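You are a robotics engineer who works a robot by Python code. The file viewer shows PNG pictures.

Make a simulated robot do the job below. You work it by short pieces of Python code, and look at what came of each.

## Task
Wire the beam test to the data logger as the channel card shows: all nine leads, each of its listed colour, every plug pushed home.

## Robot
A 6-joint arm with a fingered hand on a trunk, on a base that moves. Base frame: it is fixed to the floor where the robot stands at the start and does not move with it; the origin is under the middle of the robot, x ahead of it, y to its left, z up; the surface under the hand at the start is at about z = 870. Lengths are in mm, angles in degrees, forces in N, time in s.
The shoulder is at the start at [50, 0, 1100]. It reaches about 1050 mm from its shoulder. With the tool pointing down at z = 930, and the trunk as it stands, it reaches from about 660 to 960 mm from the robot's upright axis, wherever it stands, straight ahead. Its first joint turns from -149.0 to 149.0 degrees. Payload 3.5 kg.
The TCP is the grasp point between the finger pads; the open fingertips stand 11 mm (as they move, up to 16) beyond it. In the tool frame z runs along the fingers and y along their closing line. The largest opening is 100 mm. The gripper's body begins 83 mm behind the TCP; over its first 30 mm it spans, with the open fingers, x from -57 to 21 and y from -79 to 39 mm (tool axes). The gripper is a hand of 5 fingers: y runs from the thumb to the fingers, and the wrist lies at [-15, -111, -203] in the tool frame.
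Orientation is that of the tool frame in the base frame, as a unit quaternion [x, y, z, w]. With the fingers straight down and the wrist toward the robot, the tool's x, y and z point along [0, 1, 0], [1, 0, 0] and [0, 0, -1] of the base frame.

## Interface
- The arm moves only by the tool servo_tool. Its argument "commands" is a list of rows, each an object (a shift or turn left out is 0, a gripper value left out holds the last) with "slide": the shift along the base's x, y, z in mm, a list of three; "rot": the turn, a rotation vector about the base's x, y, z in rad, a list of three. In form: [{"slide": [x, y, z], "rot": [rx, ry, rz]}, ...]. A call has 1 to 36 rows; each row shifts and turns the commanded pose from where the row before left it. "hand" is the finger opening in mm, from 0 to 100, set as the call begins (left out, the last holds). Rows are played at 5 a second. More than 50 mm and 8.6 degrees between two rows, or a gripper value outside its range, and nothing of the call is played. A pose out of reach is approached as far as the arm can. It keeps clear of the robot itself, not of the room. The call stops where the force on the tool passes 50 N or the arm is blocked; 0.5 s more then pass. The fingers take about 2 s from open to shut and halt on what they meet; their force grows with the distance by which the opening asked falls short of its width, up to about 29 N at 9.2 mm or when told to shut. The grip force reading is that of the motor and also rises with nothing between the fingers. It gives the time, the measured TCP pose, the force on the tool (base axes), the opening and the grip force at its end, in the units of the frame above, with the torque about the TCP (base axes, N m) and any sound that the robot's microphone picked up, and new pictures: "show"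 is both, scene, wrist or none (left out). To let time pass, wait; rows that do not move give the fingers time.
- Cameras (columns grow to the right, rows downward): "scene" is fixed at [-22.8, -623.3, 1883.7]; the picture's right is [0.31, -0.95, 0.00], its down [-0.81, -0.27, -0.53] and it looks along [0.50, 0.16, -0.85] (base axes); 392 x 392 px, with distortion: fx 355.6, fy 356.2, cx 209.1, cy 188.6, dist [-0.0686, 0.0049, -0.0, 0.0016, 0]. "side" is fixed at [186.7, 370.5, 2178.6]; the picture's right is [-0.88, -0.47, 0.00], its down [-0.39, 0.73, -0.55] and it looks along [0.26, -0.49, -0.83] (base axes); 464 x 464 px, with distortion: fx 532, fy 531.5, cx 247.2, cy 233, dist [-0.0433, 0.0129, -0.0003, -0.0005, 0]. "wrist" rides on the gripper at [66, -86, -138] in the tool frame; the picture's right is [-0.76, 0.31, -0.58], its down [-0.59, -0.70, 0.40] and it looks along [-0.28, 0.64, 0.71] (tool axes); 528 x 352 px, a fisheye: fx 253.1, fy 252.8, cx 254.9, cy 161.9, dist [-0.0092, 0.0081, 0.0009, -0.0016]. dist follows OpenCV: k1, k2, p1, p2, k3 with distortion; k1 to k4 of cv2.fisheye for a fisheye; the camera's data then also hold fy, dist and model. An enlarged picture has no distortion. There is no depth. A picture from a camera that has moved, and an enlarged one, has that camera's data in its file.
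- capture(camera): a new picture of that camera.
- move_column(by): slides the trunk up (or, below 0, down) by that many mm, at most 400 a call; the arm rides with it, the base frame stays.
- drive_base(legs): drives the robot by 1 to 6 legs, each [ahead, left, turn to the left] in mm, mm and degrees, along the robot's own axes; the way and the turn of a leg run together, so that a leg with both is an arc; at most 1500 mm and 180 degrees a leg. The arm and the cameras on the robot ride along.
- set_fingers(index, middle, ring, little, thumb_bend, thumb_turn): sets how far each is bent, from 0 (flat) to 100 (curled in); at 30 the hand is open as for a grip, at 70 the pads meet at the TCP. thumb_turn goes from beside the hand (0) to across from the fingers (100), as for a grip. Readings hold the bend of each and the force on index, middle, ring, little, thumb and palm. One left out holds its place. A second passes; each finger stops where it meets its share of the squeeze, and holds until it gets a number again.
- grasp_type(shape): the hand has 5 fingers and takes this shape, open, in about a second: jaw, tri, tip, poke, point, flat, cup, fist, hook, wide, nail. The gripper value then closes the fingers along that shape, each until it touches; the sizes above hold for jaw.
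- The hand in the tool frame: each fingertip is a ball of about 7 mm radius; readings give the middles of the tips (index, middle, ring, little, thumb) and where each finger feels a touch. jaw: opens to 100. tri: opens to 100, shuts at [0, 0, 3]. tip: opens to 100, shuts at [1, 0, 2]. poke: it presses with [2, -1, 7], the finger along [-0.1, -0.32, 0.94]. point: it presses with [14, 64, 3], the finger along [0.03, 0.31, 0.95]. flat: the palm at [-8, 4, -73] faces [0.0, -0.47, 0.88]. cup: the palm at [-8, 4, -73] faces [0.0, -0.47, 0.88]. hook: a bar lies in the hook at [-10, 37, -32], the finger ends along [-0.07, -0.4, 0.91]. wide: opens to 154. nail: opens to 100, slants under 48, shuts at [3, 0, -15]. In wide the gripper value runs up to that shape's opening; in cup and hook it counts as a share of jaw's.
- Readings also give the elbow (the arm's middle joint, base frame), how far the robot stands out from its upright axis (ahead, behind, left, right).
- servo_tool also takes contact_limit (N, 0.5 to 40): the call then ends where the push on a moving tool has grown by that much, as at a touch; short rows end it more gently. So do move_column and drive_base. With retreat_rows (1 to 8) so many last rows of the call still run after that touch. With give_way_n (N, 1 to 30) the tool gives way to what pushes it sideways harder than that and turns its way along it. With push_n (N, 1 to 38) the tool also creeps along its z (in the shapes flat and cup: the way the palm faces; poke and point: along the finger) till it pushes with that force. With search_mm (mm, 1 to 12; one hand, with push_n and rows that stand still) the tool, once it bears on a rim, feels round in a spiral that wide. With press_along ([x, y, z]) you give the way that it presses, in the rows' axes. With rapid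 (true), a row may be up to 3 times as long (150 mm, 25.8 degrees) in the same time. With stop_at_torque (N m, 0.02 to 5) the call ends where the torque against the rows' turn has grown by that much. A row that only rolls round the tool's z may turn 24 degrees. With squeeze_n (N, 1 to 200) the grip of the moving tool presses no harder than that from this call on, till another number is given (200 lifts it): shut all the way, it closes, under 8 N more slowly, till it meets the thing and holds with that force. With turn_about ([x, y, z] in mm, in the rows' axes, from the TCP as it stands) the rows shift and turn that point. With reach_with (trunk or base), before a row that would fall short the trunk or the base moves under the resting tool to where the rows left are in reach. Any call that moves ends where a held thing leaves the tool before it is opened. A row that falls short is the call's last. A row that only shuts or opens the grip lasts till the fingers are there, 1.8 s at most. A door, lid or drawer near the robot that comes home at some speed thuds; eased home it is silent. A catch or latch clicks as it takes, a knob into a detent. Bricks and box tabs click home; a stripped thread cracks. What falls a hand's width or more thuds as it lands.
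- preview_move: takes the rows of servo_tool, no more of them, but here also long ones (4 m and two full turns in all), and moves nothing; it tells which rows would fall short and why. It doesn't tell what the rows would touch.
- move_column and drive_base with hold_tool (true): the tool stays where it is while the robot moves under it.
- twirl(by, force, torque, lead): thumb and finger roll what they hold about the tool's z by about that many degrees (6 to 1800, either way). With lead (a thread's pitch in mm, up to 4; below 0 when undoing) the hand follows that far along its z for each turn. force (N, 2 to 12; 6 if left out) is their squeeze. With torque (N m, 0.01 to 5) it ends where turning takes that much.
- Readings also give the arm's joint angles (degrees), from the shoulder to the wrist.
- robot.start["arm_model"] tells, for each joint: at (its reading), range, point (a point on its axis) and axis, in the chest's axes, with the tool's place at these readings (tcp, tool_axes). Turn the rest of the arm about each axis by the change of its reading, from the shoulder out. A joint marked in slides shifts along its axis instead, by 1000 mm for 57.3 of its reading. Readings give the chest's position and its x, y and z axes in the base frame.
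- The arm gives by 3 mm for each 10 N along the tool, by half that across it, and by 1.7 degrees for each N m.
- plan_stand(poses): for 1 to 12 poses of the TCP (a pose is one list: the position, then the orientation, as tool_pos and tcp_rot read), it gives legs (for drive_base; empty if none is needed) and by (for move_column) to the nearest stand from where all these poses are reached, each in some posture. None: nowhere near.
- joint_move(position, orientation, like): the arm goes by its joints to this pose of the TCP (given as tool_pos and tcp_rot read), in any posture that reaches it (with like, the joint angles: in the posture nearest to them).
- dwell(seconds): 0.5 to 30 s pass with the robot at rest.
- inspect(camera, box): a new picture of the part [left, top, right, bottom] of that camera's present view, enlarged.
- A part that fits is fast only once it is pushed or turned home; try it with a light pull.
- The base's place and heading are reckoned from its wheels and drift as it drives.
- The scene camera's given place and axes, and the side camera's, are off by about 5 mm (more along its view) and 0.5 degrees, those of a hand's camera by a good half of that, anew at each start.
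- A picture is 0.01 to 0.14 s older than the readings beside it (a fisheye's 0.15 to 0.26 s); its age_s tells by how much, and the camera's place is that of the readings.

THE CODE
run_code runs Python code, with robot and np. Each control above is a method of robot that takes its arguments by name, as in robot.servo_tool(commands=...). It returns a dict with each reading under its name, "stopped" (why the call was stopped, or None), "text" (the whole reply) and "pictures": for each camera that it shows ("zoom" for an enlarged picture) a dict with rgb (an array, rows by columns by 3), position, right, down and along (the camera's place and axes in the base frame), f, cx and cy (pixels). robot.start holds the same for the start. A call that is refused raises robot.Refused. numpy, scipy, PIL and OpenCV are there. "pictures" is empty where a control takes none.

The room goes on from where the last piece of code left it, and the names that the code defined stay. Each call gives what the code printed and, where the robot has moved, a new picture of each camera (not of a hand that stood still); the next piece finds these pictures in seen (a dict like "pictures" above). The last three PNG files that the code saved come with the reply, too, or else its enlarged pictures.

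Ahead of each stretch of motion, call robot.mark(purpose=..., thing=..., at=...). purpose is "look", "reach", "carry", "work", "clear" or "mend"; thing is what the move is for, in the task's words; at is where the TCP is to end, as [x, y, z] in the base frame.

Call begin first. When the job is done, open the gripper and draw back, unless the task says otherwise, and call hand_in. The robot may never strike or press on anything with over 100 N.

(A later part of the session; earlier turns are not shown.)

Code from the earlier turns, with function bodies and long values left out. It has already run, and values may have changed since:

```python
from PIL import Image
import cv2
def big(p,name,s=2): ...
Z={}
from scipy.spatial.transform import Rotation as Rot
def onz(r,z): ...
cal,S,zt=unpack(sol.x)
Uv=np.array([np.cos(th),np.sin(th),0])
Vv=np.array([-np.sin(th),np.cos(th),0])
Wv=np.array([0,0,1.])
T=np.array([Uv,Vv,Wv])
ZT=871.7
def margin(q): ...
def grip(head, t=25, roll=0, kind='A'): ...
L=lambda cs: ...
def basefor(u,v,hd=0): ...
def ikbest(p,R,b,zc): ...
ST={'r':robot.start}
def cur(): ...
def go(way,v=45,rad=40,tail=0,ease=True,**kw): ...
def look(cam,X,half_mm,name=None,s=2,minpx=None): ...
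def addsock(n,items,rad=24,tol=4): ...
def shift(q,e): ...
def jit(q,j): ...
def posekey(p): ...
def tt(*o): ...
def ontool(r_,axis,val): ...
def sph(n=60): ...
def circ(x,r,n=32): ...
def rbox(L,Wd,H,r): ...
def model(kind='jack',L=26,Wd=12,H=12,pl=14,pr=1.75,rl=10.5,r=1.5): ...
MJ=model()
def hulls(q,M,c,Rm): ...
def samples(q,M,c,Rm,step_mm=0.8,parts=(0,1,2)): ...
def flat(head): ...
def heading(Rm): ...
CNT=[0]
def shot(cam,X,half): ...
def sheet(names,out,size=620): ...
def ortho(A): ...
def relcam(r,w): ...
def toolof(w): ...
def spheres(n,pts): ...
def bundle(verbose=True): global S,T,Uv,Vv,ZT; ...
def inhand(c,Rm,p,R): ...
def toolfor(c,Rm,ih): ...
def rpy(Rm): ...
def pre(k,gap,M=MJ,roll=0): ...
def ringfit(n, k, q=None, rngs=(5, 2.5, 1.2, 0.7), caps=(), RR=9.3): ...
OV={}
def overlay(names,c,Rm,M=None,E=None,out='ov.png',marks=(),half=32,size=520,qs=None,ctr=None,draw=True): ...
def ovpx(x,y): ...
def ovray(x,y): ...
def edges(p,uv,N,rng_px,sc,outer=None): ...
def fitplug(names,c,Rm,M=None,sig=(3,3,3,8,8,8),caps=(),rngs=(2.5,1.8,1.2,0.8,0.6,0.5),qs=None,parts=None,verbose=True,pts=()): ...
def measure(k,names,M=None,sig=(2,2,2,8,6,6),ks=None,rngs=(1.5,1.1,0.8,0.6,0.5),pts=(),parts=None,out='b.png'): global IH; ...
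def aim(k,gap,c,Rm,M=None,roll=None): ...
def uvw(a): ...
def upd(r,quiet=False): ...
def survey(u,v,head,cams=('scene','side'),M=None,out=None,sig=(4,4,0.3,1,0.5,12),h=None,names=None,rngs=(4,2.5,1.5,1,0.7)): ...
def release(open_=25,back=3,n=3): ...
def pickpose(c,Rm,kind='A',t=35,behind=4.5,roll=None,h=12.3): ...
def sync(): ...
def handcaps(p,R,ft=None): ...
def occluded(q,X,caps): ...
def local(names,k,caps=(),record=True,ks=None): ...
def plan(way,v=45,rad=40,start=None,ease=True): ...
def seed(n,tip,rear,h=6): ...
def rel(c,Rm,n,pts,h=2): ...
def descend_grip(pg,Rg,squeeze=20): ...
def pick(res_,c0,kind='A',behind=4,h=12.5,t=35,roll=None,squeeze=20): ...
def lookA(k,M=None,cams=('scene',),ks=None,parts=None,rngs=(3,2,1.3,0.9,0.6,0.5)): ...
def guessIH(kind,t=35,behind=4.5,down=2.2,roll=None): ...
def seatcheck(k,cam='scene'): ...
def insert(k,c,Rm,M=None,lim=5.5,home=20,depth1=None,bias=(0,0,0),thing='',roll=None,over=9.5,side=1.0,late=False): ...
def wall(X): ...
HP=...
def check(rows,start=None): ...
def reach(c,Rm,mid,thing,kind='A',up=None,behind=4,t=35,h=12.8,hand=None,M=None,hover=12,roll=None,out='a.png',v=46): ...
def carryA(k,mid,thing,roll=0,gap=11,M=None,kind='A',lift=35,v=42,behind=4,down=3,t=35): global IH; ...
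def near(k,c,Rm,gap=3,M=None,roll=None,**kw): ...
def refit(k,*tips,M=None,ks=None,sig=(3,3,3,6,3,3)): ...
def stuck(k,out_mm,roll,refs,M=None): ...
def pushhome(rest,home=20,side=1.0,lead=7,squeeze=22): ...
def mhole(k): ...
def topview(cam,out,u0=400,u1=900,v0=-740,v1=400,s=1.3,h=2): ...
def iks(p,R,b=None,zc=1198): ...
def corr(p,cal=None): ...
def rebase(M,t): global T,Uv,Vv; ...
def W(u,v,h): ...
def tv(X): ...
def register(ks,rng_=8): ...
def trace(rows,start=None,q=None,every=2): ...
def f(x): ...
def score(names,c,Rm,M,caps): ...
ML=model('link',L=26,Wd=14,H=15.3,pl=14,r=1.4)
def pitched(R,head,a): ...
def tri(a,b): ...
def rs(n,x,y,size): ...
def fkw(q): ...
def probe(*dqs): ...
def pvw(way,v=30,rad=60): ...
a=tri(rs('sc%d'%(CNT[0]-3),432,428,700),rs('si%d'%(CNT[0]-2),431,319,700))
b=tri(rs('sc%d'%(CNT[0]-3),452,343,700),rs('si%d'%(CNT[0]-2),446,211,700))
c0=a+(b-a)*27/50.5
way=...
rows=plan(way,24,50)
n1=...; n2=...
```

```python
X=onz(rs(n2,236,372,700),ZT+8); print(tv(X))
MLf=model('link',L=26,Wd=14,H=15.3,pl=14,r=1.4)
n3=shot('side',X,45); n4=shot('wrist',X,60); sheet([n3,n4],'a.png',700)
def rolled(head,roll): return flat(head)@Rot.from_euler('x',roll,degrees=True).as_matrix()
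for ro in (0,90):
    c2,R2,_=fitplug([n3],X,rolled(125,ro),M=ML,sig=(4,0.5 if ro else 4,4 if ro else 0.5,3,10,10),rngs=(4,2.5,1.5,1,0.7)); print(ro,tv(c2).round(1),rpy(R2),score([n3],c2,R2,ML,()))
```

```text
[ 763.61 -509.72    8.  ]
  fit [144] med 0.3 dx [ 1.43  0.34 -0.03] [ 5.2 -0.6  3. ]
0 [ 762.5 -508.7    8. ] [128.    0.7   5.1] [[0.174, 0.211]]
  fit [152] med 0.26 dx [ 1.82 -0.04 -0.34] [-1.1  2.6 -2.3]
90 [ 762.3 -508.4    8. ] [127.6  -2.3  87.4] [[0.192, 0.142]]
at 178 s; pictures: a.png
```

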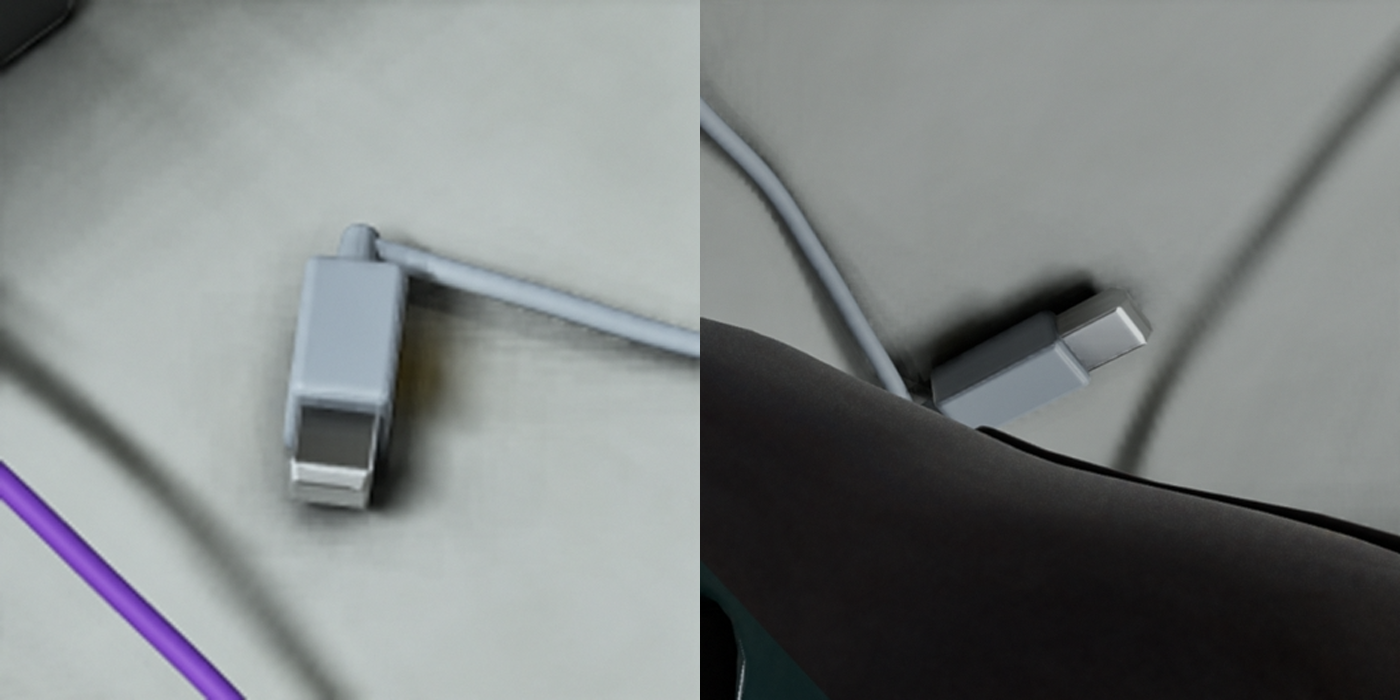

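```python
cT,RT=W(762.3,-508.4,7),rolled(127.6,90)
p,R=cur(); IH=guessIH('B',t=48,behind=3.5,down=2,roll=1); c0=p+R@IH[0]
n1=shot('wrist',c0,42); n2=shot('scene',c0,50); n3=shot('side',c0,60)
cH,RH,_=fitplug([n1,n2],c0,R@IH[1],M=ML,sig=(3,3,3,8,6,6),rngs=(3,2,1.3,0.9,0.6),caps=handcaps(p,R))
print(inhand(cH,RH,p,R)[0],IH[0],rpy(RH),rpy(R@IH[1])); overlay([n1,n2],cH,RH,ML,out='a.png',size=700,half=35)
n4=shot('scene',p-R[:,2]*50,110); big(Z[n4],'b.png')
```

```text
fit [67, 113] med 0.39 dx [-0.33  2.4  -2.  ] [ 2.6 -4.3  0.3]
[1.78 3.88 8.56] [0.04 1.52 7.44] [ -5.8  -0.4 -88.9] [-10.1  -0.1 -88.4]
at 178 s; pictures: a.png, b.png
```

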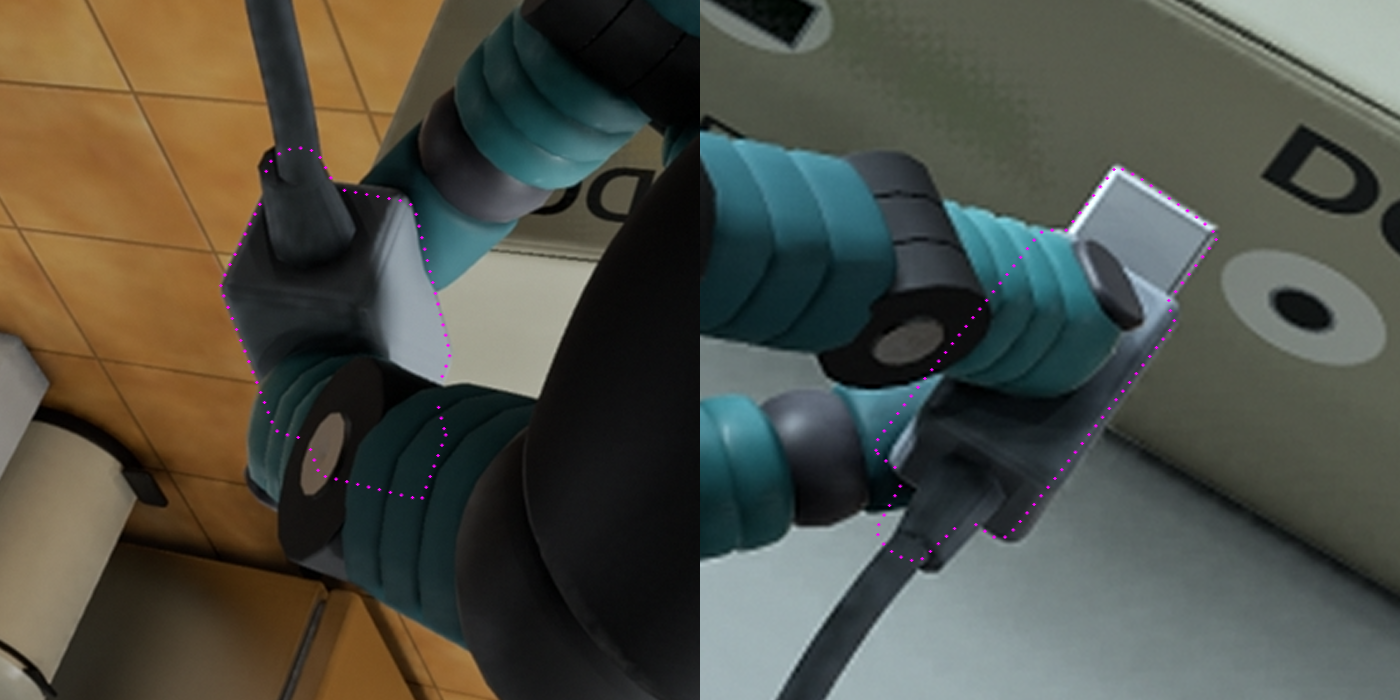

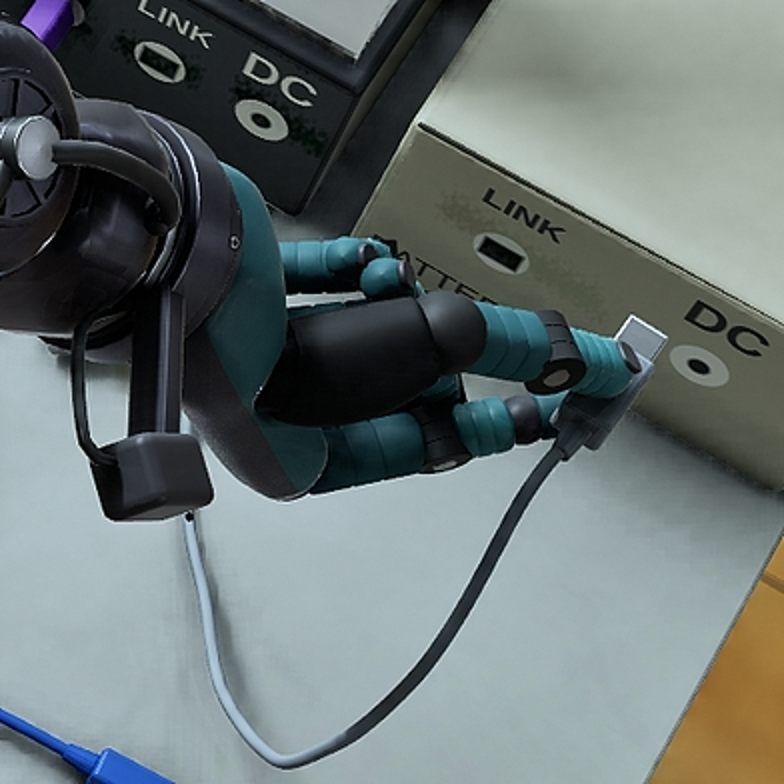

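```python
def rpy(Rm):
    h,pi_=heading(Rm); return np.round([h,pi_,np.degrees(np.arctan2(Rm[2,1],Rm[2,2]))],1)
p,R=cur(); print(rpy(RH))
IH=inhand(cH,Rot.from_euler('z',1.5,degrees=True).as_matrix()@RH,p,R)
pe,Re=pre('HLINK',12,M=ML,roll=-85); pe=pe+[0,0,6]
print(tv(pe),[round(wall(pe+Re@np.array(x,float))-r_,1) for x,r_ in HP])
way=[(W(735,-618,115),Re),(pe-Uv*12+[0,0,14],Re),(pe,Re)]
check(plan(way,35,40))
if pvw(way,35,40):
    r=go(way,v=35,rad=40,tail=1); print(r['fingertips'][0],r['fingertips'][4]); sync()
    n1=shot('wrist',S['HLINK']-Uv*25,45); n2=shot('scene',S['HLINK']-Uv*15,55); n3=shot('side',W(780,-550,30),110)
    sheet([n1,n2],'a.png',700); big(Z[n3],'b.png')
```

```text
[ -5.8  -0.4 -89. ]
[ 796.59 -590.11   55.87] [np.float64(124.6), np.float64(18.7), np.float64(25.8), np.float64(34.0), np.float64(16.2), np.float64(65.3), np.float64(80.0)]
   check margin (22.3, 0, [24.0, 86.0, 6.0, -46.0, -53.0, -117.0]) clear (16.2, 8, 4)
   preview: every row is in reach
t 179.6 stop  uvh [ 795.8 -588.4   54.1] F [ 0.7 -0.3 -0.9] open 7.3 grip 20.3 ff [20.9, 0.0, 0.0, 0.0, 20.7, 0.1] q [21.0, 77.0, 11.0, -47.0, -45.0, -110.0] chest 1198.7
   err [-0.8  1.7 -1.8] [ 0.25 -0.1   0.12]
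[1.4, 13.4, 3.4] [-0.2, -9.9, 2.6]
   cam-read [ 0.6 -0.5  1.2]
at 180 s; pictures: scene, wrist, side, a.png, b.png
```

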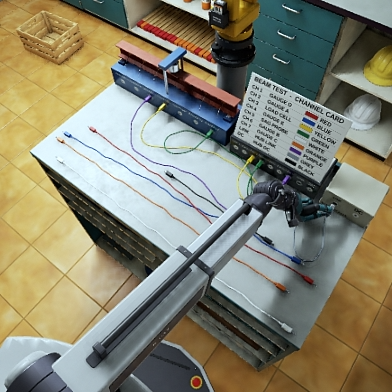

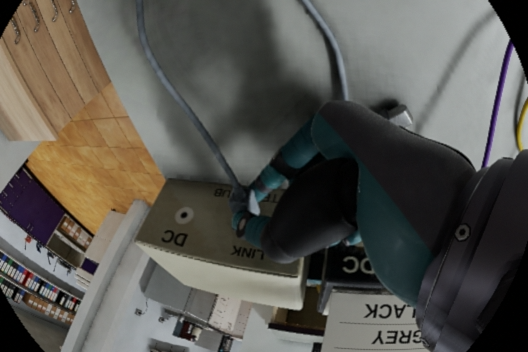

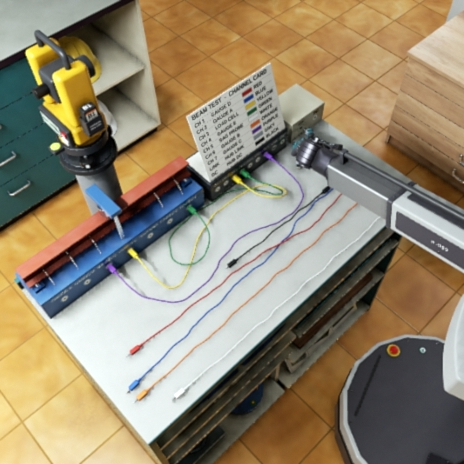

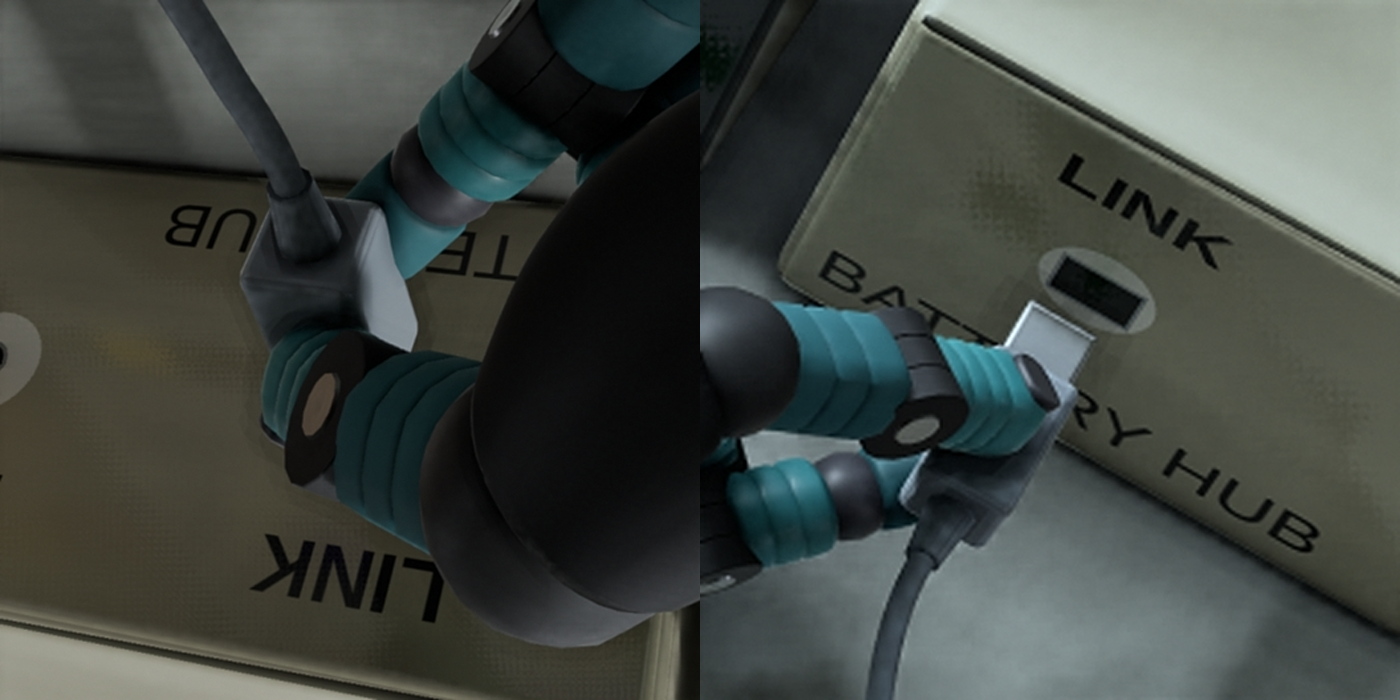

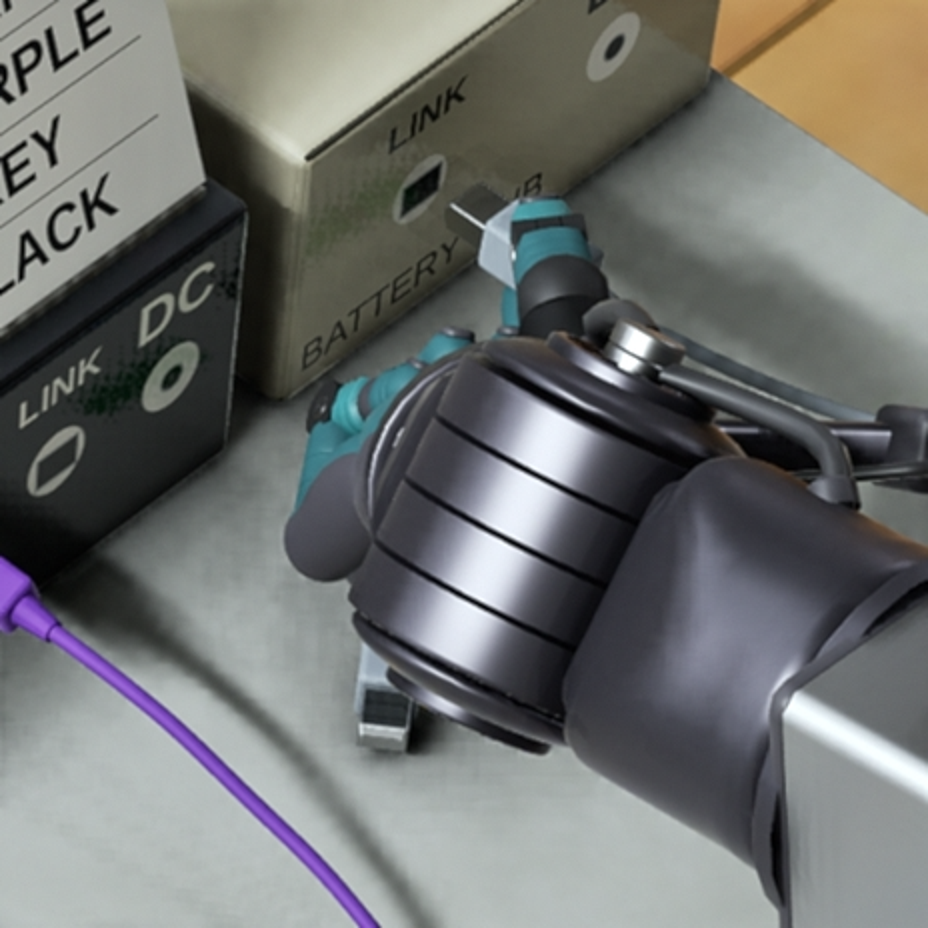

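```python
n1=shot('wrist',S['HLINK']-Uv*20-Vv*22,62); n2=shot('scene',S['HLINK']-Uv*15,55); n3=shot('side',S['HLINK']-Uv*15,55)
cH,RH=measure('HLINK',[n1,n2,n3],M=ML,ks={n1:['HDC']},rngs=(2.5,1.8,1.2,0.9,0.6,0.5),sig=(2,2,2,6,6,6))
print(tv(S['HLINK']),tv(S['HDC']))
```

```text
ring wr147 HDC [ 0.41 -0.68] dr 0.34 72 0.04
  ring sc148 HLINK [0.11 0.11] dr 0.31 72 0.79
  ring si149 HLINK [-0.08  0.2 ] dr 0.32 70 0.65
  fit [85, 139, 50] med 0.27 dx [-0.69 -1.26  0.22] [-3.6 -0.9 -1.7]
tip - socket [-12.82   1.82   7.61] yaw/pitch/roll [  1.1   1.9 -88.3] in hand [2.2 2.6 8. ] [-18.1   1.9  25.8]
[ 840.04 -597.41   45.57] [ 840.23 -667.5    45.57]
at 180 s; pictures: b.png
```

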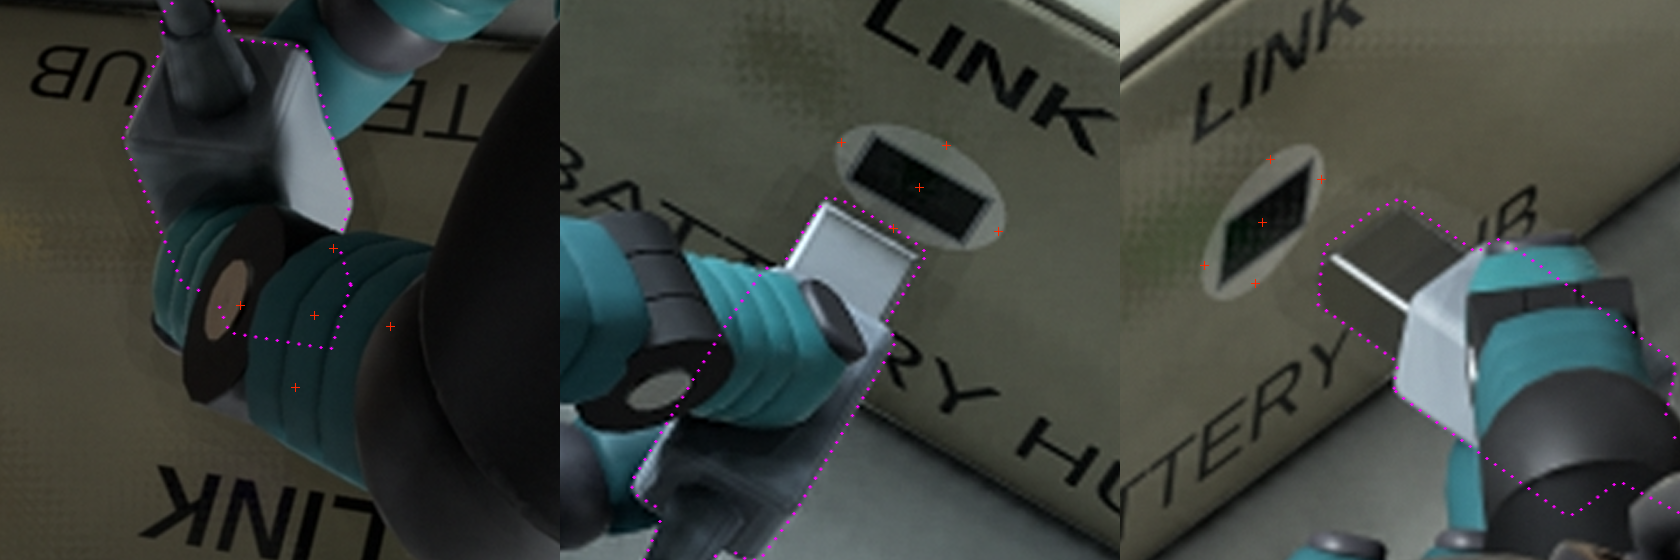

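```python
near('HLINK',cH,RH,gap=4,M=ML,roll=-86.5,contact_limit=3)
n1=shot('wrist',S['HLINK']-Uv*20-Vv*22,62); n2=shot('scene',S['HLINK']-Uv*15,55); n3=shot('side',S['HLINK']-Uv*15,55)
cH,RH=measure('HLINK',[n1,n2,n3],M=ML,ks={n1:['HDC']},rngs=(1.5,1.1,0.8,0.6,0.5),sig=(1.5,1.5,1.5,3,3,3))
```

```text
t 181.2 stop  uvh [ 806.9 -591.1   49.2] F [-1.2 -0.3 -0.2] open 7.3 grip 19.7 ff [20.9, 0.0, 0.0, 0.0, 20.7, 0.0] q [22.0, 77.0, 12.0, -43.0, -48.0, -112.0] chest 1198.7
   err [ 1.5 -0.8  0.2] [-0.15  0.31  0.09]
[1.4, 13.4, 3.4] [-0.2, -9.9, 2.6]
   cam-read [-1.   1.6  1.1]
  ring wr150 HDC [1.65 0.23] dr 0.34 72 0.73
  ring sc151 HLINK [0.09 0.12] dr 0.31 59 0.69
  ring si152 HLINK [-0.07  0.2 ] dr 0.34 63 0.77
  fit [72, 122, 45] med 0.35 dx [-0.71  0.99 -1.15] [-0.6  0.2  2.6]
tip - socket [-4.24 -0.22 -1.05] yaw/pitch/roll [  0.   -2.9 -87.3] in hand [3.5 3.6 8.4] [-16.7   4.1  26.3]
at 181 s; pictures: scene, wrist, side, b.png
```

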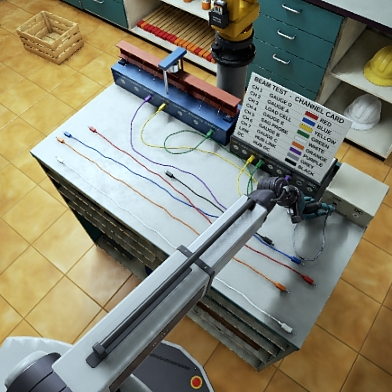

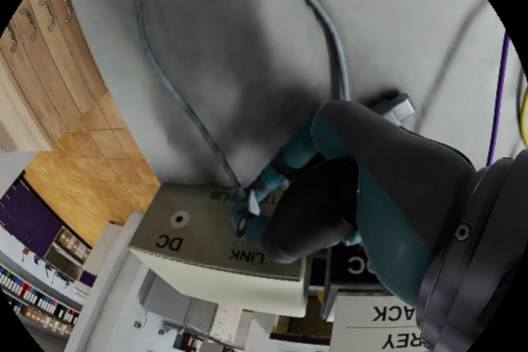

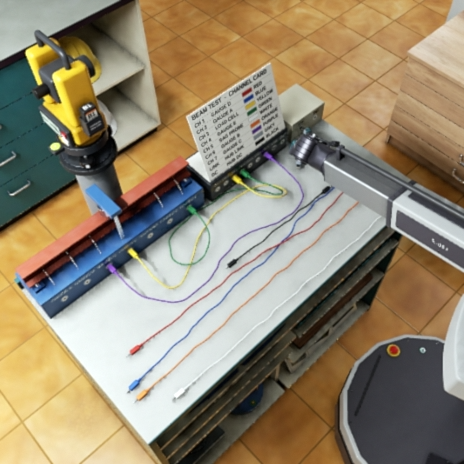

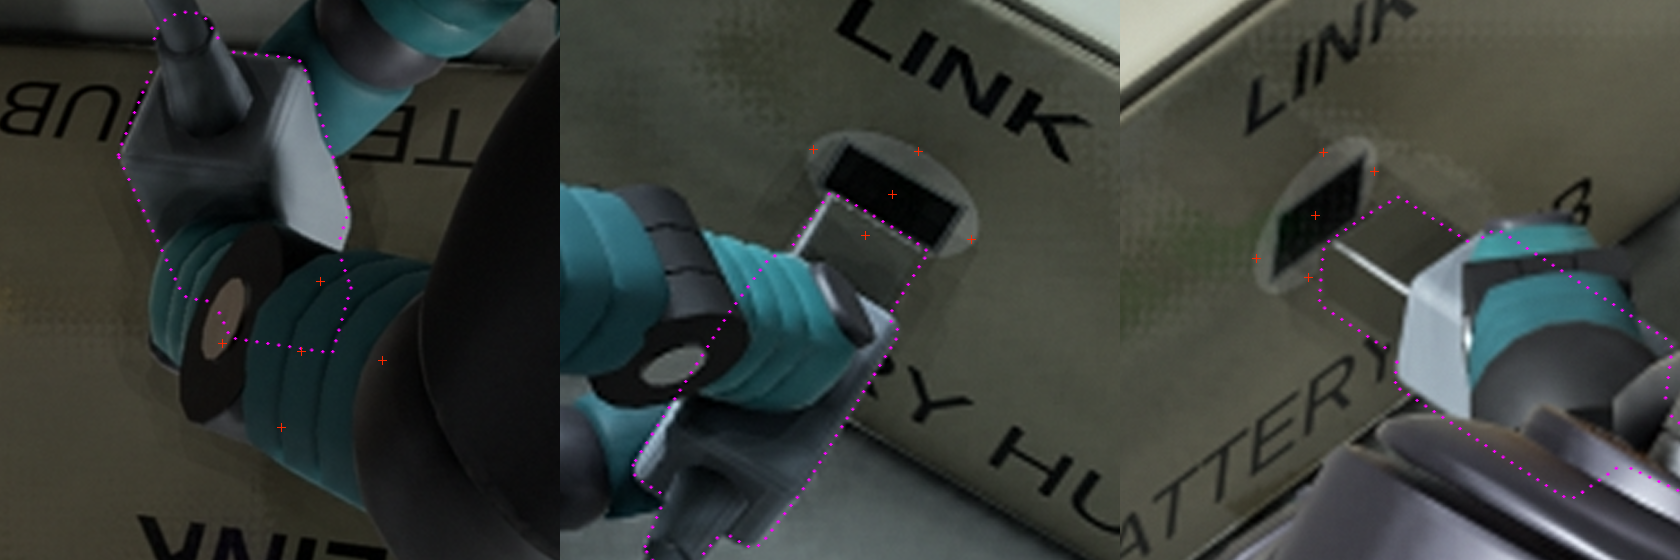

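```python
def ovray(x,y):
    n,u=ovpx(x,y); q=OV[n][1]; d=q['along']+q['right']*(u[0]-q['cx'])/q['f']+q['down']*(u[1]-q['cy'])/q['f']; return q['position'],d/np.linalg.norm(d)
def rel(X,k): return (T@(X-S[k])).round(2)
print('shell TL',rel(tri(ovray(831,196),ovray(1335,241)),'HLINK'))
print('hole TL',rel(tri(ovray(847,141),ovray(1277,223)),'HLINK'),'TR',rel(tri(ovray(965,207),ovray(1367,152)),'HLINK'),'BL',rel(tri(ovray(823,180),ovray(1271,280)),'HLINK'))
ns=list(OV['names']); qs={n:OV[n][1] for n in ns}; p,R=cur(); caps=handcaps(p,R)
for sub in ([1,2],[0,1],[0,2]):
    nn=[ns[i] for i in sub]; c2,R2,_=fitplug(nn,cH,RH,M=ML,sig=(1.5,1.5,1.5,3,3,3),caps=caps,qs=qs,rngs=(1.2,0.8,0.6,0.5)); print(sub,rel(c2+R2[:,0]*27,'HLINK'),rpy(R2))
ims=[]
for n in ns[1:]:
    im=np.clip((Z[n]['rgb']/255.)**0.7*330,0,255).astype(np.uint8); H_,W_=im.shape[:2]; ims.append(cv2.resize(im[H_//4:H_*3//4,W_//4:W_*3//4],(700,700),interpolation=cv2.INTER_CUBIC))
Image.fromarray(np.concatenate(ims,1)).save('a.png')
```

```text
shell TL [-7.11  5.1   4.57]
hole TL [0.03 6.76 3.81] TR [-0.36 -7.02  4.87] BL [-0.06  6.74 -4.64]
  fit [130, 59] med 0.31 dx [-0.96 -0.7  -0.01] [-0.1 -0.1 -1.4]
[1, 2] [-5.14 -0.27  0.37] [  0.   -1.4 -87.4]
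  fit [72, 121] med 0.29 dx [ 0.16  0.12 -0.01] [-0.   0.   0.2]
[0, 1] [-4.09 -0.23 -1.28] [  0.   -3.1 -87.4]
  fit [85, 59] med 0.25 dx [-1.12 -1.65  0.89] [ 0.2 -0.1 -2.3]
[0, 2] [-5.24  0.59  1.76] [  0.   -0.6 -87.1]
at 181 s; pictures: a.png
```

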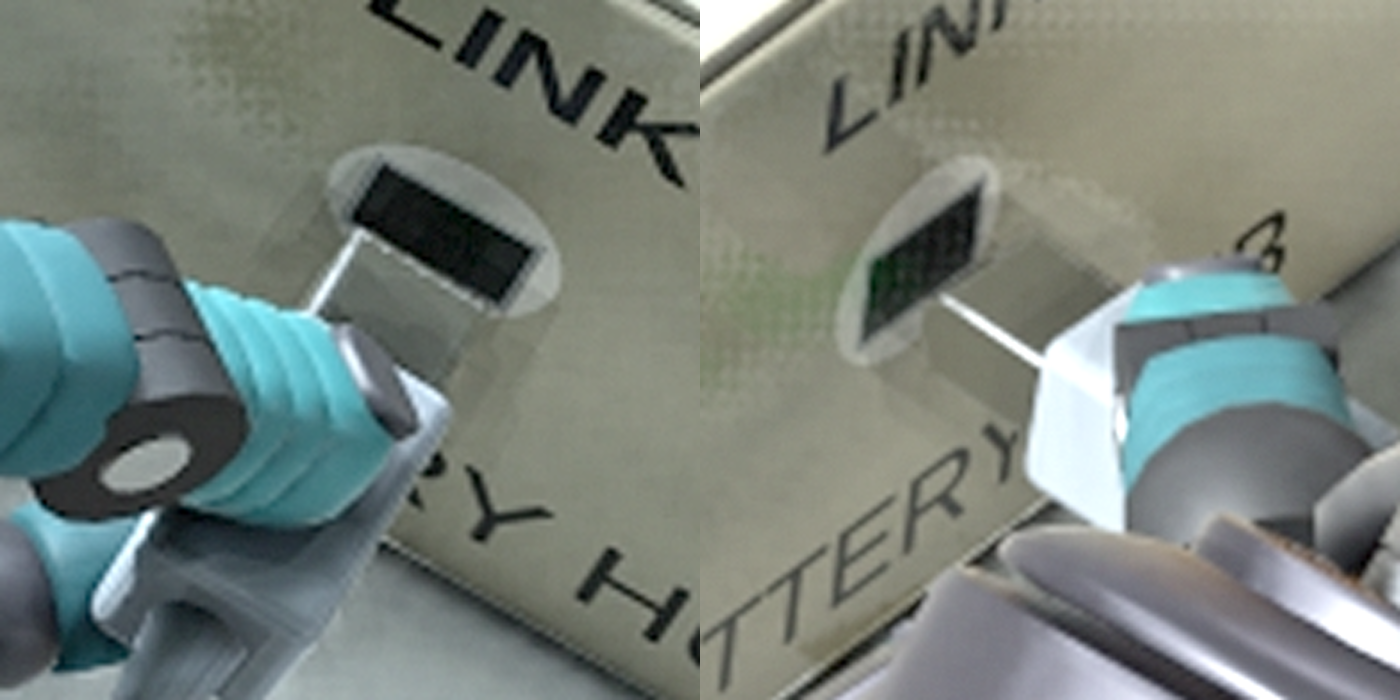

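```python
def insert(k,c,Rm,M=None,lim=5.5,home=20,depth1=None,bias=(0,0,0),thing='',roll=None,over=9.5,side=1.0,late=False,lead=7,squeeze=22,push=True):
    M=M or MJ; p,R=cur(); tip=c+Rm[:,0]*M['tip']; d=T@(S[k]-tip)+np.array(bias); depth1=depth1 or min(M['pl']*0.45,6.3)
    robot.mark(purpose='work',thing=thing or f'plug, push into {k}',at=(p+T.T@[d[0]+M['pl'],d[1],d[2]]).tolist())
    pa,Ra=aim(k,d[0],c,Rm,M,roll=roll); rv=Rot.from_matrix(Ra@R.T).as_rotvec(); s=pa-p+T.T@np.array(bias)
    s0=T.T@np.r_[0,d[1:]]; s1=s-s0; rv1=rv*0
    if late: s=s0; rv1=rv; rv=rv*0
    else: s1=s1*0
    a=max(d[0]-2,0); m=max(1,int(np.ceil(np.linalg.norm(s)/3)),int(np.ceil(np.degrees(np.linalg.norm(rv))/4)))
    rows=[{'slide':(s/m+Uv*a*0.35/m).tolist(),'rot':(rv/m).tolist()}]*m+[{'slide':(Uv*a*0.4).tolist()},{'slide':(Uv*a*0.25).tolist()}]
    rest=d[0]-a+depth1; n=max(int(np.ceil(rest/2.2)),4); rows+=[{'slide':(Uv*rest/n).tolist()}]*(n-2)+[{'slide':(Uv*rest/n+s1/2).tolist(),'rot':(rv1/2).tolist()}]*2
    r=upd(robot.servo_tool(commands=rows,contact_limit=lim)); F=T@np.array(r['force']); print(r['fingertips'][0],r['fingertips'][4])
    if r['stopped'] or -F[0]>lim-0.7: print('NOT IN'); return r
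    if not push: return r
    return pushhome(M['pl']-depth1+over,home,side,lead=lead,squeeze=squeeze)
c2,R2,_=fitplug(ns[1:],cH,RH,M=ML,sig=(1.5,1.5,1.5,3,3,3),caps=caps,qs=qs,rngs=(1.2,0.8,0.6,0.5))
r=insert('HLINK',c2,R2,M=ML,thing='grey plug, push into HUB LINK',roll=-88,over=6,side=0,lead=0)
mhole('HLINK'); sync()
n2=shot('scene',S['HLINK']-Uv*15,45); n3=shot('side',S['HLINK']-Uv*15,45); sheet([n2,n3],'a.png',700)
```

```text
fit [130, 59] med 0.31 dx [-0.96 -0.7  -0.01] [-0.1 -0.1 -1.4]
t 182.4 stop stopped in row 2: the force on the tool changed by as much a uvh [ 808.2 -590.8   47. ] F [0.1 0.3 2.1] open 7.3 grip 20.4 ff [20.9, 3.5, 0.0, 0.0, 20.8, 0.1] q [22.0, 77.0, 12.0, -44.0, -46.0, -111.0] chest 1198.7
[1.4, 13.4, 3.4] [-0.2, -9.9, 2.6]
NOT IN
   F [0.1 0.3 2.1] M at hole [246. 203.  30.]
   cam-read [-1.7  0.9  1.6]
at 182 s; pictures: scene, wrist, side, a.png
```

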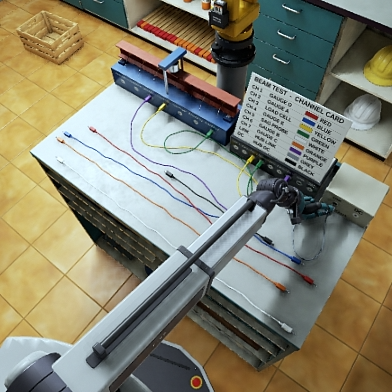

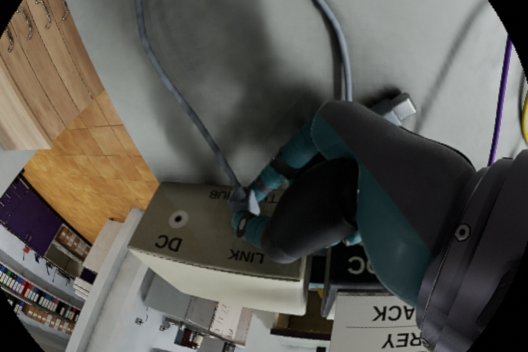

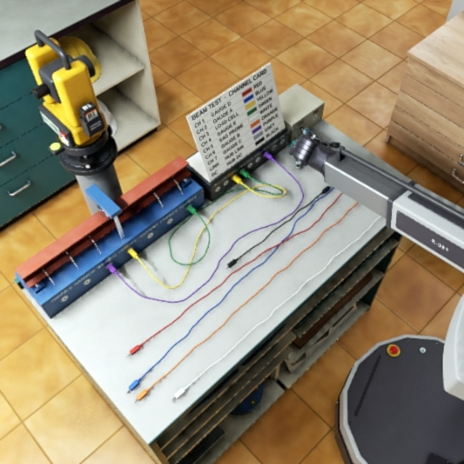

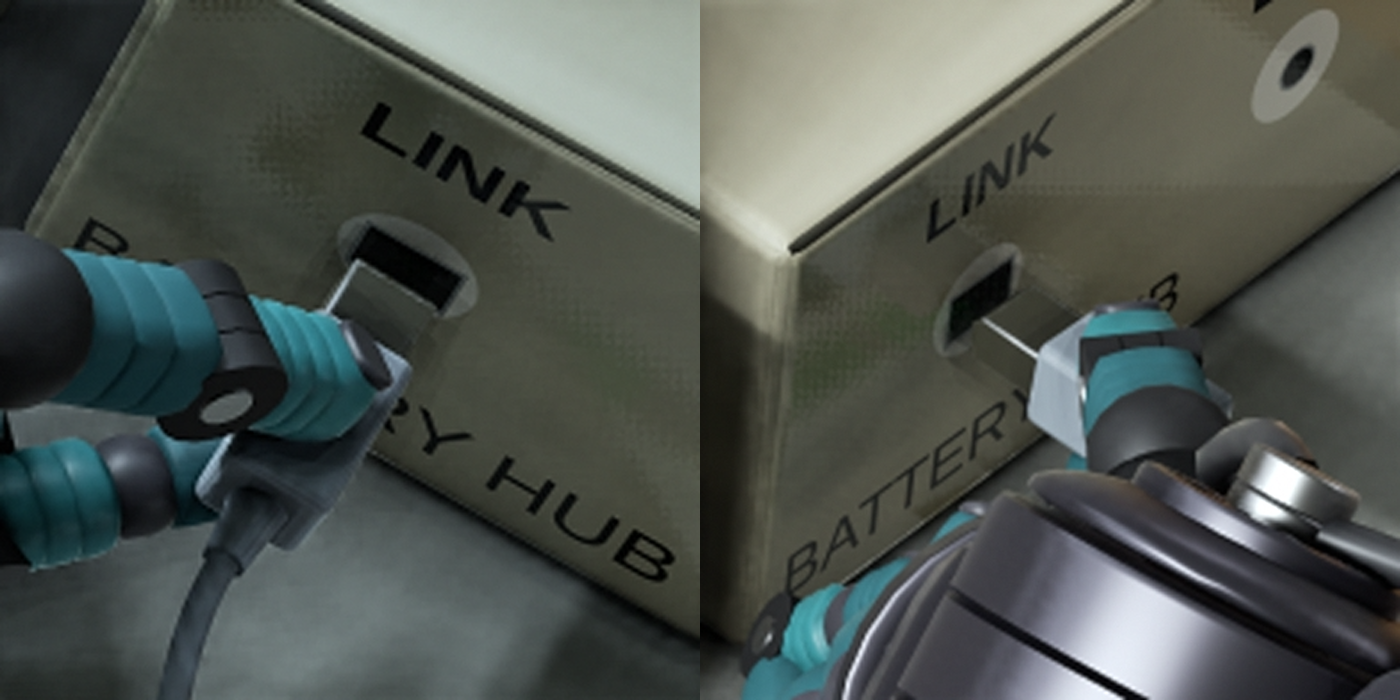

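```python
def aim(k,gap,c,Rm,M=None,roll=None):
    M=M or MJ; p,R=cur(); ih=inhand(c,Rm,p,R)
    if roll is None:
        a=np.cross(Rm[:,0],Uv); Rs=Rot.from_rotvec(a/np.linalg.norm(a)*np.arcsin(np.linalg.norm(a))).as_matrix()@Rm
    elif np.ndim(roll): Rs=flat(roll[0])@Rot.from_euler('YX',[-roll[1],roll[2]],degrees=True).as_matrix()
    else: Rs=flat(0)@Rot.from_euler('x',roll,degrees=True).as_matrix()
    return toolfor(S[k]-Uv*gap-Rs[:,0]*M['tip'],Rs,ih)
IH=inhand(c2,R2,p,R)
print(ST['r']['touch'])
cH,RH=measure('HLINK',[n2,n3],M=ML,rngs=(1.5,1.1,0.8,0.6,0.5),sig=(1.5,1.5,1.5,1.5,1.5,1.5))
print(rpy(flat(0)@Rot.from_euler('YX',[1,-86.3],degrees=True).as_matrix()))
```

```text
[[0.2, 10.4, 2.7], [-10.2, 36.7, -70.6], None, None, [0.6, -5.4, 3.1]]
  ring sc153 HLINK [0.07 0.07] dr 0.28 56 0.61
  ring si154 HLINK [-0.1   0.19] dr 0.31 60 0.67
  fit [119, 51] med 0.23 dx [ 0.72 -0.5   0.67] [-0.1 -0.1  0.7]
tip - socket [-3.82  0.02 -0.51] yaw/pitch/roll [  0.2  -0.8 -87.4] in hand [3.2 2.4 7.7] [-17.1   2.6  25.6]
[  0.   -1.  -86.3]
at 182 s; pictures: b.png
```

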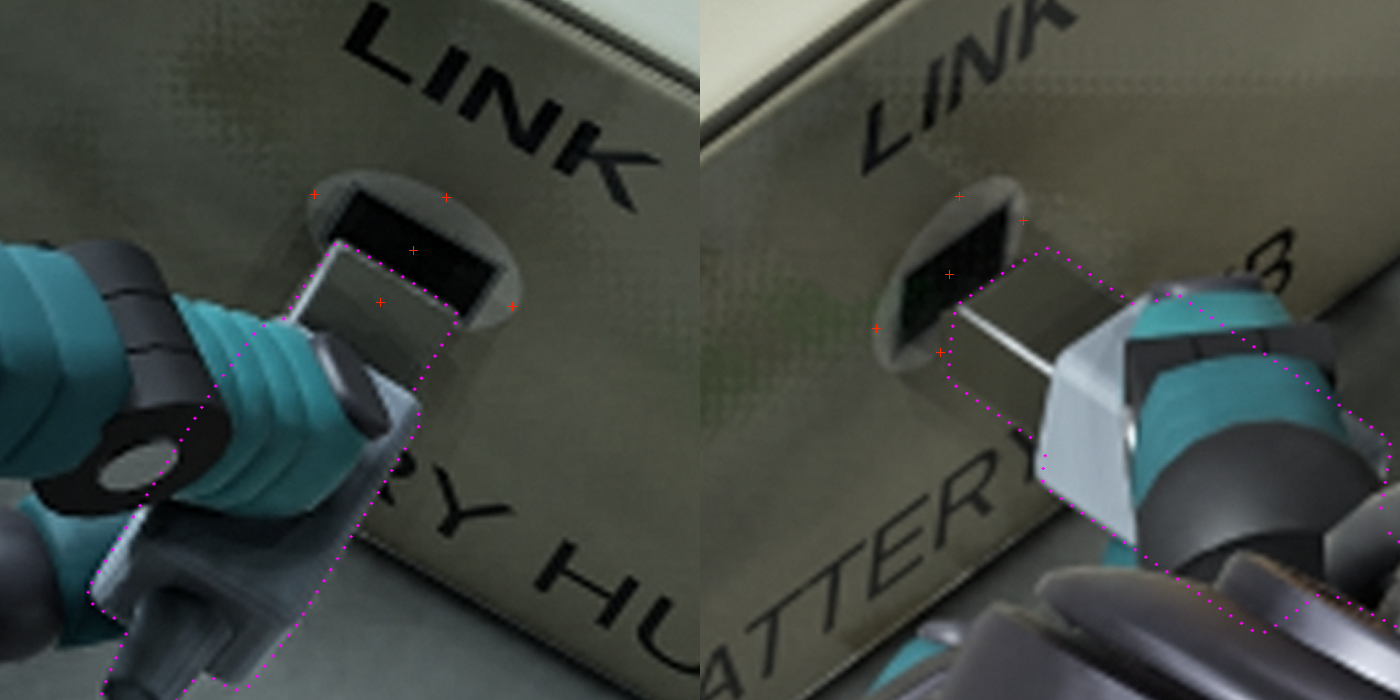

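```python
r=insert('HLINK',cH,RH,M=ML,thing='grey plug, push into HUB LINK',roll=(0,-1.4,-85.8),over=6,side=0,lead=0,lim=6.5)
print(r['touch']); mhole('HLINK'); sync()
n2=shot('scene',S['HLINK']-Uv*15,45); n3=shot('side',S['HLINK']-Uv*15,45); sheet([n2,n3],'a.png',700)
```

```text
t 184.6 stop stopped in row 7: the force on the tool changed by as much a uvh [ 813.2 -590.    48.5] F [-2.9  0.4 -1. ] open 7.4 grip 19.8 ff [21.7, 0.1, 0.0, 0.0, 20.8, 0.0] q [22.0, 78.0, 12.0, -42.0, -47.0, -112.0] chest 1198.7
[1.4, 13.4, 3.4] [-0.2, -9.2, 2.6]
NOT IN
[[1.0, 10.3, 3.6], None, None, None, [0.0, -5.4, 3.2]]
   F [-2.9  0.4 -1. ] M at hole [-28. -45.  18.]
   cam-read [ 0.1 -0.5  2.3]
at 185 s; pictures: scene, wrist, side, a.png
```

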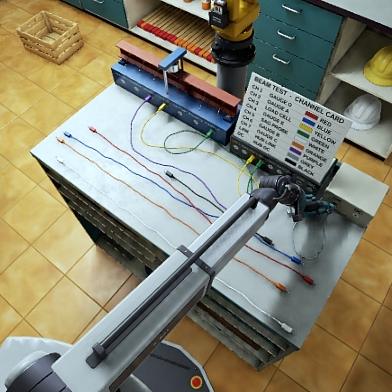

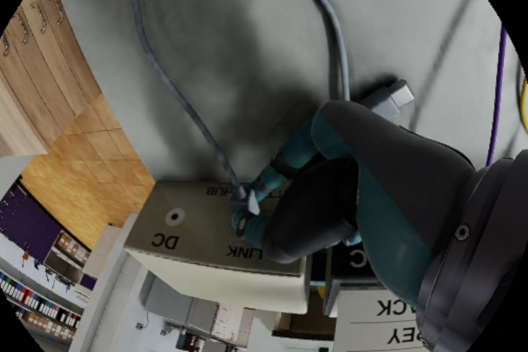

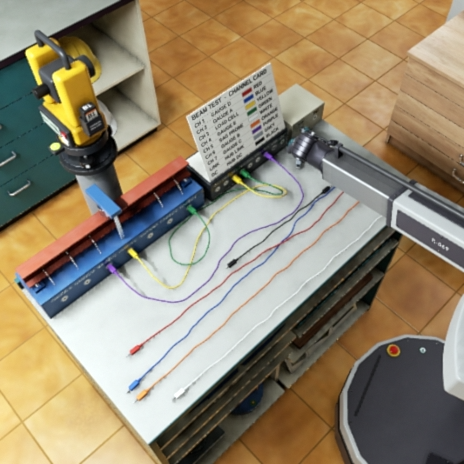

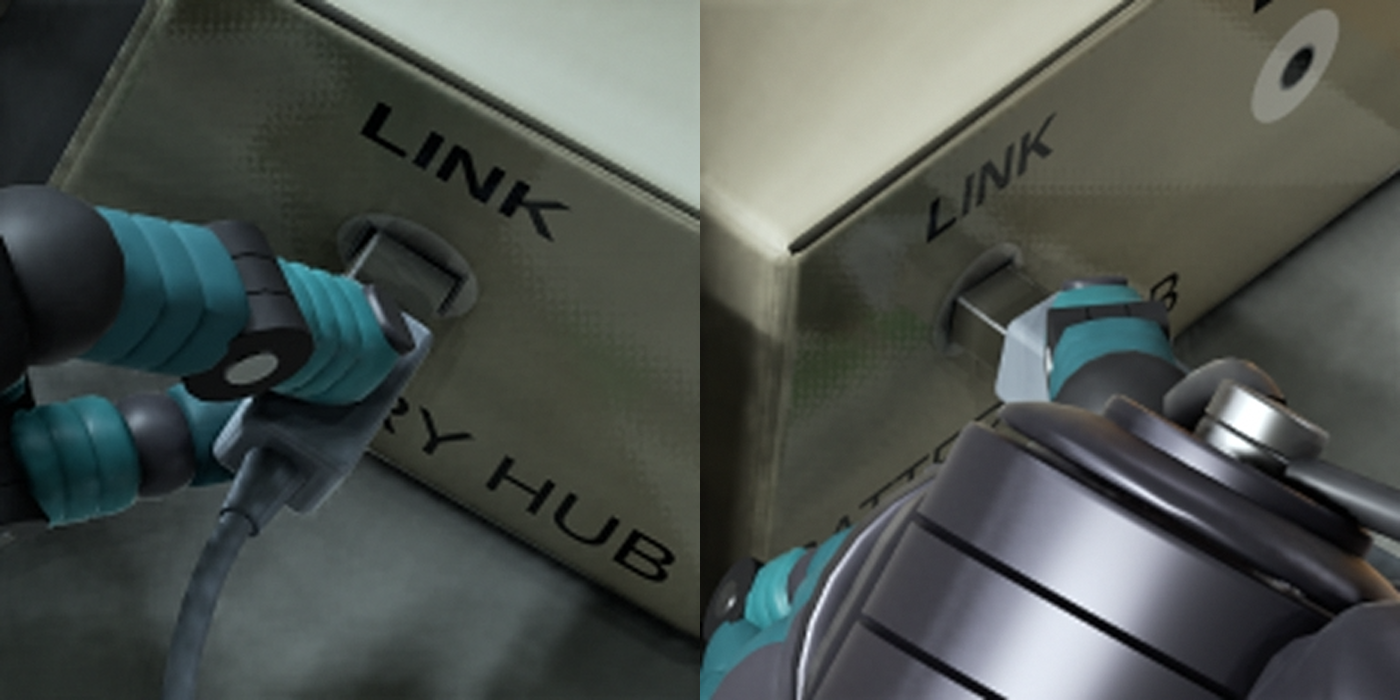

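```python
p,R=cur(); caps=handcaps(p,R)
qs={}
for n,o in ((n2,(0.08,0.1)),(n3,(-0.08,0.2))):
    q=corr(Z[n]); sc=q['f']/((S['HLINK']-q['position'])@q['along']); q['cx']+=o[0]*sc; q['cy']+=o[1]*sc; qs[n]=q
c2,R2,_=fitplug([n2,n3],p+R@IH[0],R@IH[1],M=ML,sig=(2,2,2,2,2,2),caps=caps,qs=qs,rngs=(1.5,1.1,0.8,0.6,0.5),parts={n2:(0,2),n3:(0,)})
print(rel(c2+R2[:,0]*27,'HLINK'),rpy(R2)); overlay([n2,n3],c2,R2,ML,out='b.png',qs=qs,size=700,half=28,ctr=S['HLINK']-Uv*14)
```

```text
fit [94, 10] med 0.17 dx [0.02 1.56 0.89] [ 0.8  0.1 -1.2]
[2.94 0.06 0.39] [ -0.6   0.1 -85.2]
at 185 s; pictures: b.png
```

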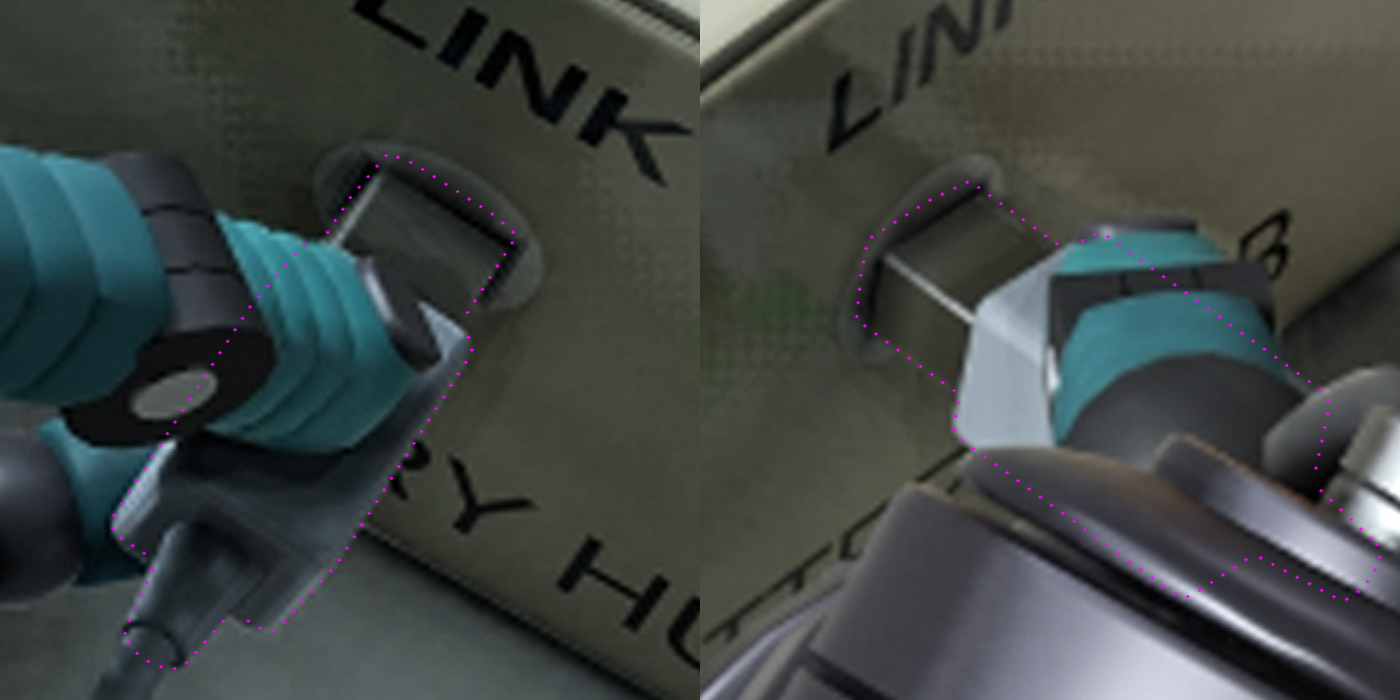

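```python
p,R=cur(); ax=S['HLINK']; n=7; rows=[]
for i in range(n):
    a=np.radians([-1.0,-0.8,-0.7,-0.5,0,0,0][i]); rv=Uv*a
    rows.append({'slide':(Uv*([1.2,2,2.5,2.6,2.6,2.6,2.6][i])+np.cross(rv,p-ax)+(-Wv*0.4 if i==0 else 0)).tolist(),'rot':rv.tolist()})
r=upd(robot.servo_tool(commands=rows,contact_limit=18)); print(r['touch'],r['fingertips'][0],r['fingertips'][4]); mhole('HLINK'); sync()
n2=shot('scene',S['HLINK']-Uv*15,45); n3=shot('side',S['HLINK']-Uv*15,45); sheet([n2,n3],'a.png',700)
```

```text
t 186.4 stop  uvh [ 825.5 -588.6   47.9] F [-12.6   2.8  -0.6] open 9.2 grip 20.2 ff [23.0, 0.1, 0.0, 0.0, 22.7, 0.0] q [21.0, 77.0, 13.0, -47.0, -48.0, -110.0] chest 1197.8
  >> heard: snap
[[-0.3, 10.7, 2.9], None, None, None, [1.6, -3.4, 2.6]] [0.8, 15.5, 3.8] [1.9, -8.9, 1.7]
   F [-12.6   2.8  -0.6] M at hole [-33.  58.  19.]
   cam-read [ 1.  -0.9  1.5]
at 186 s; pictures: scene, wrist, side, a.png
```

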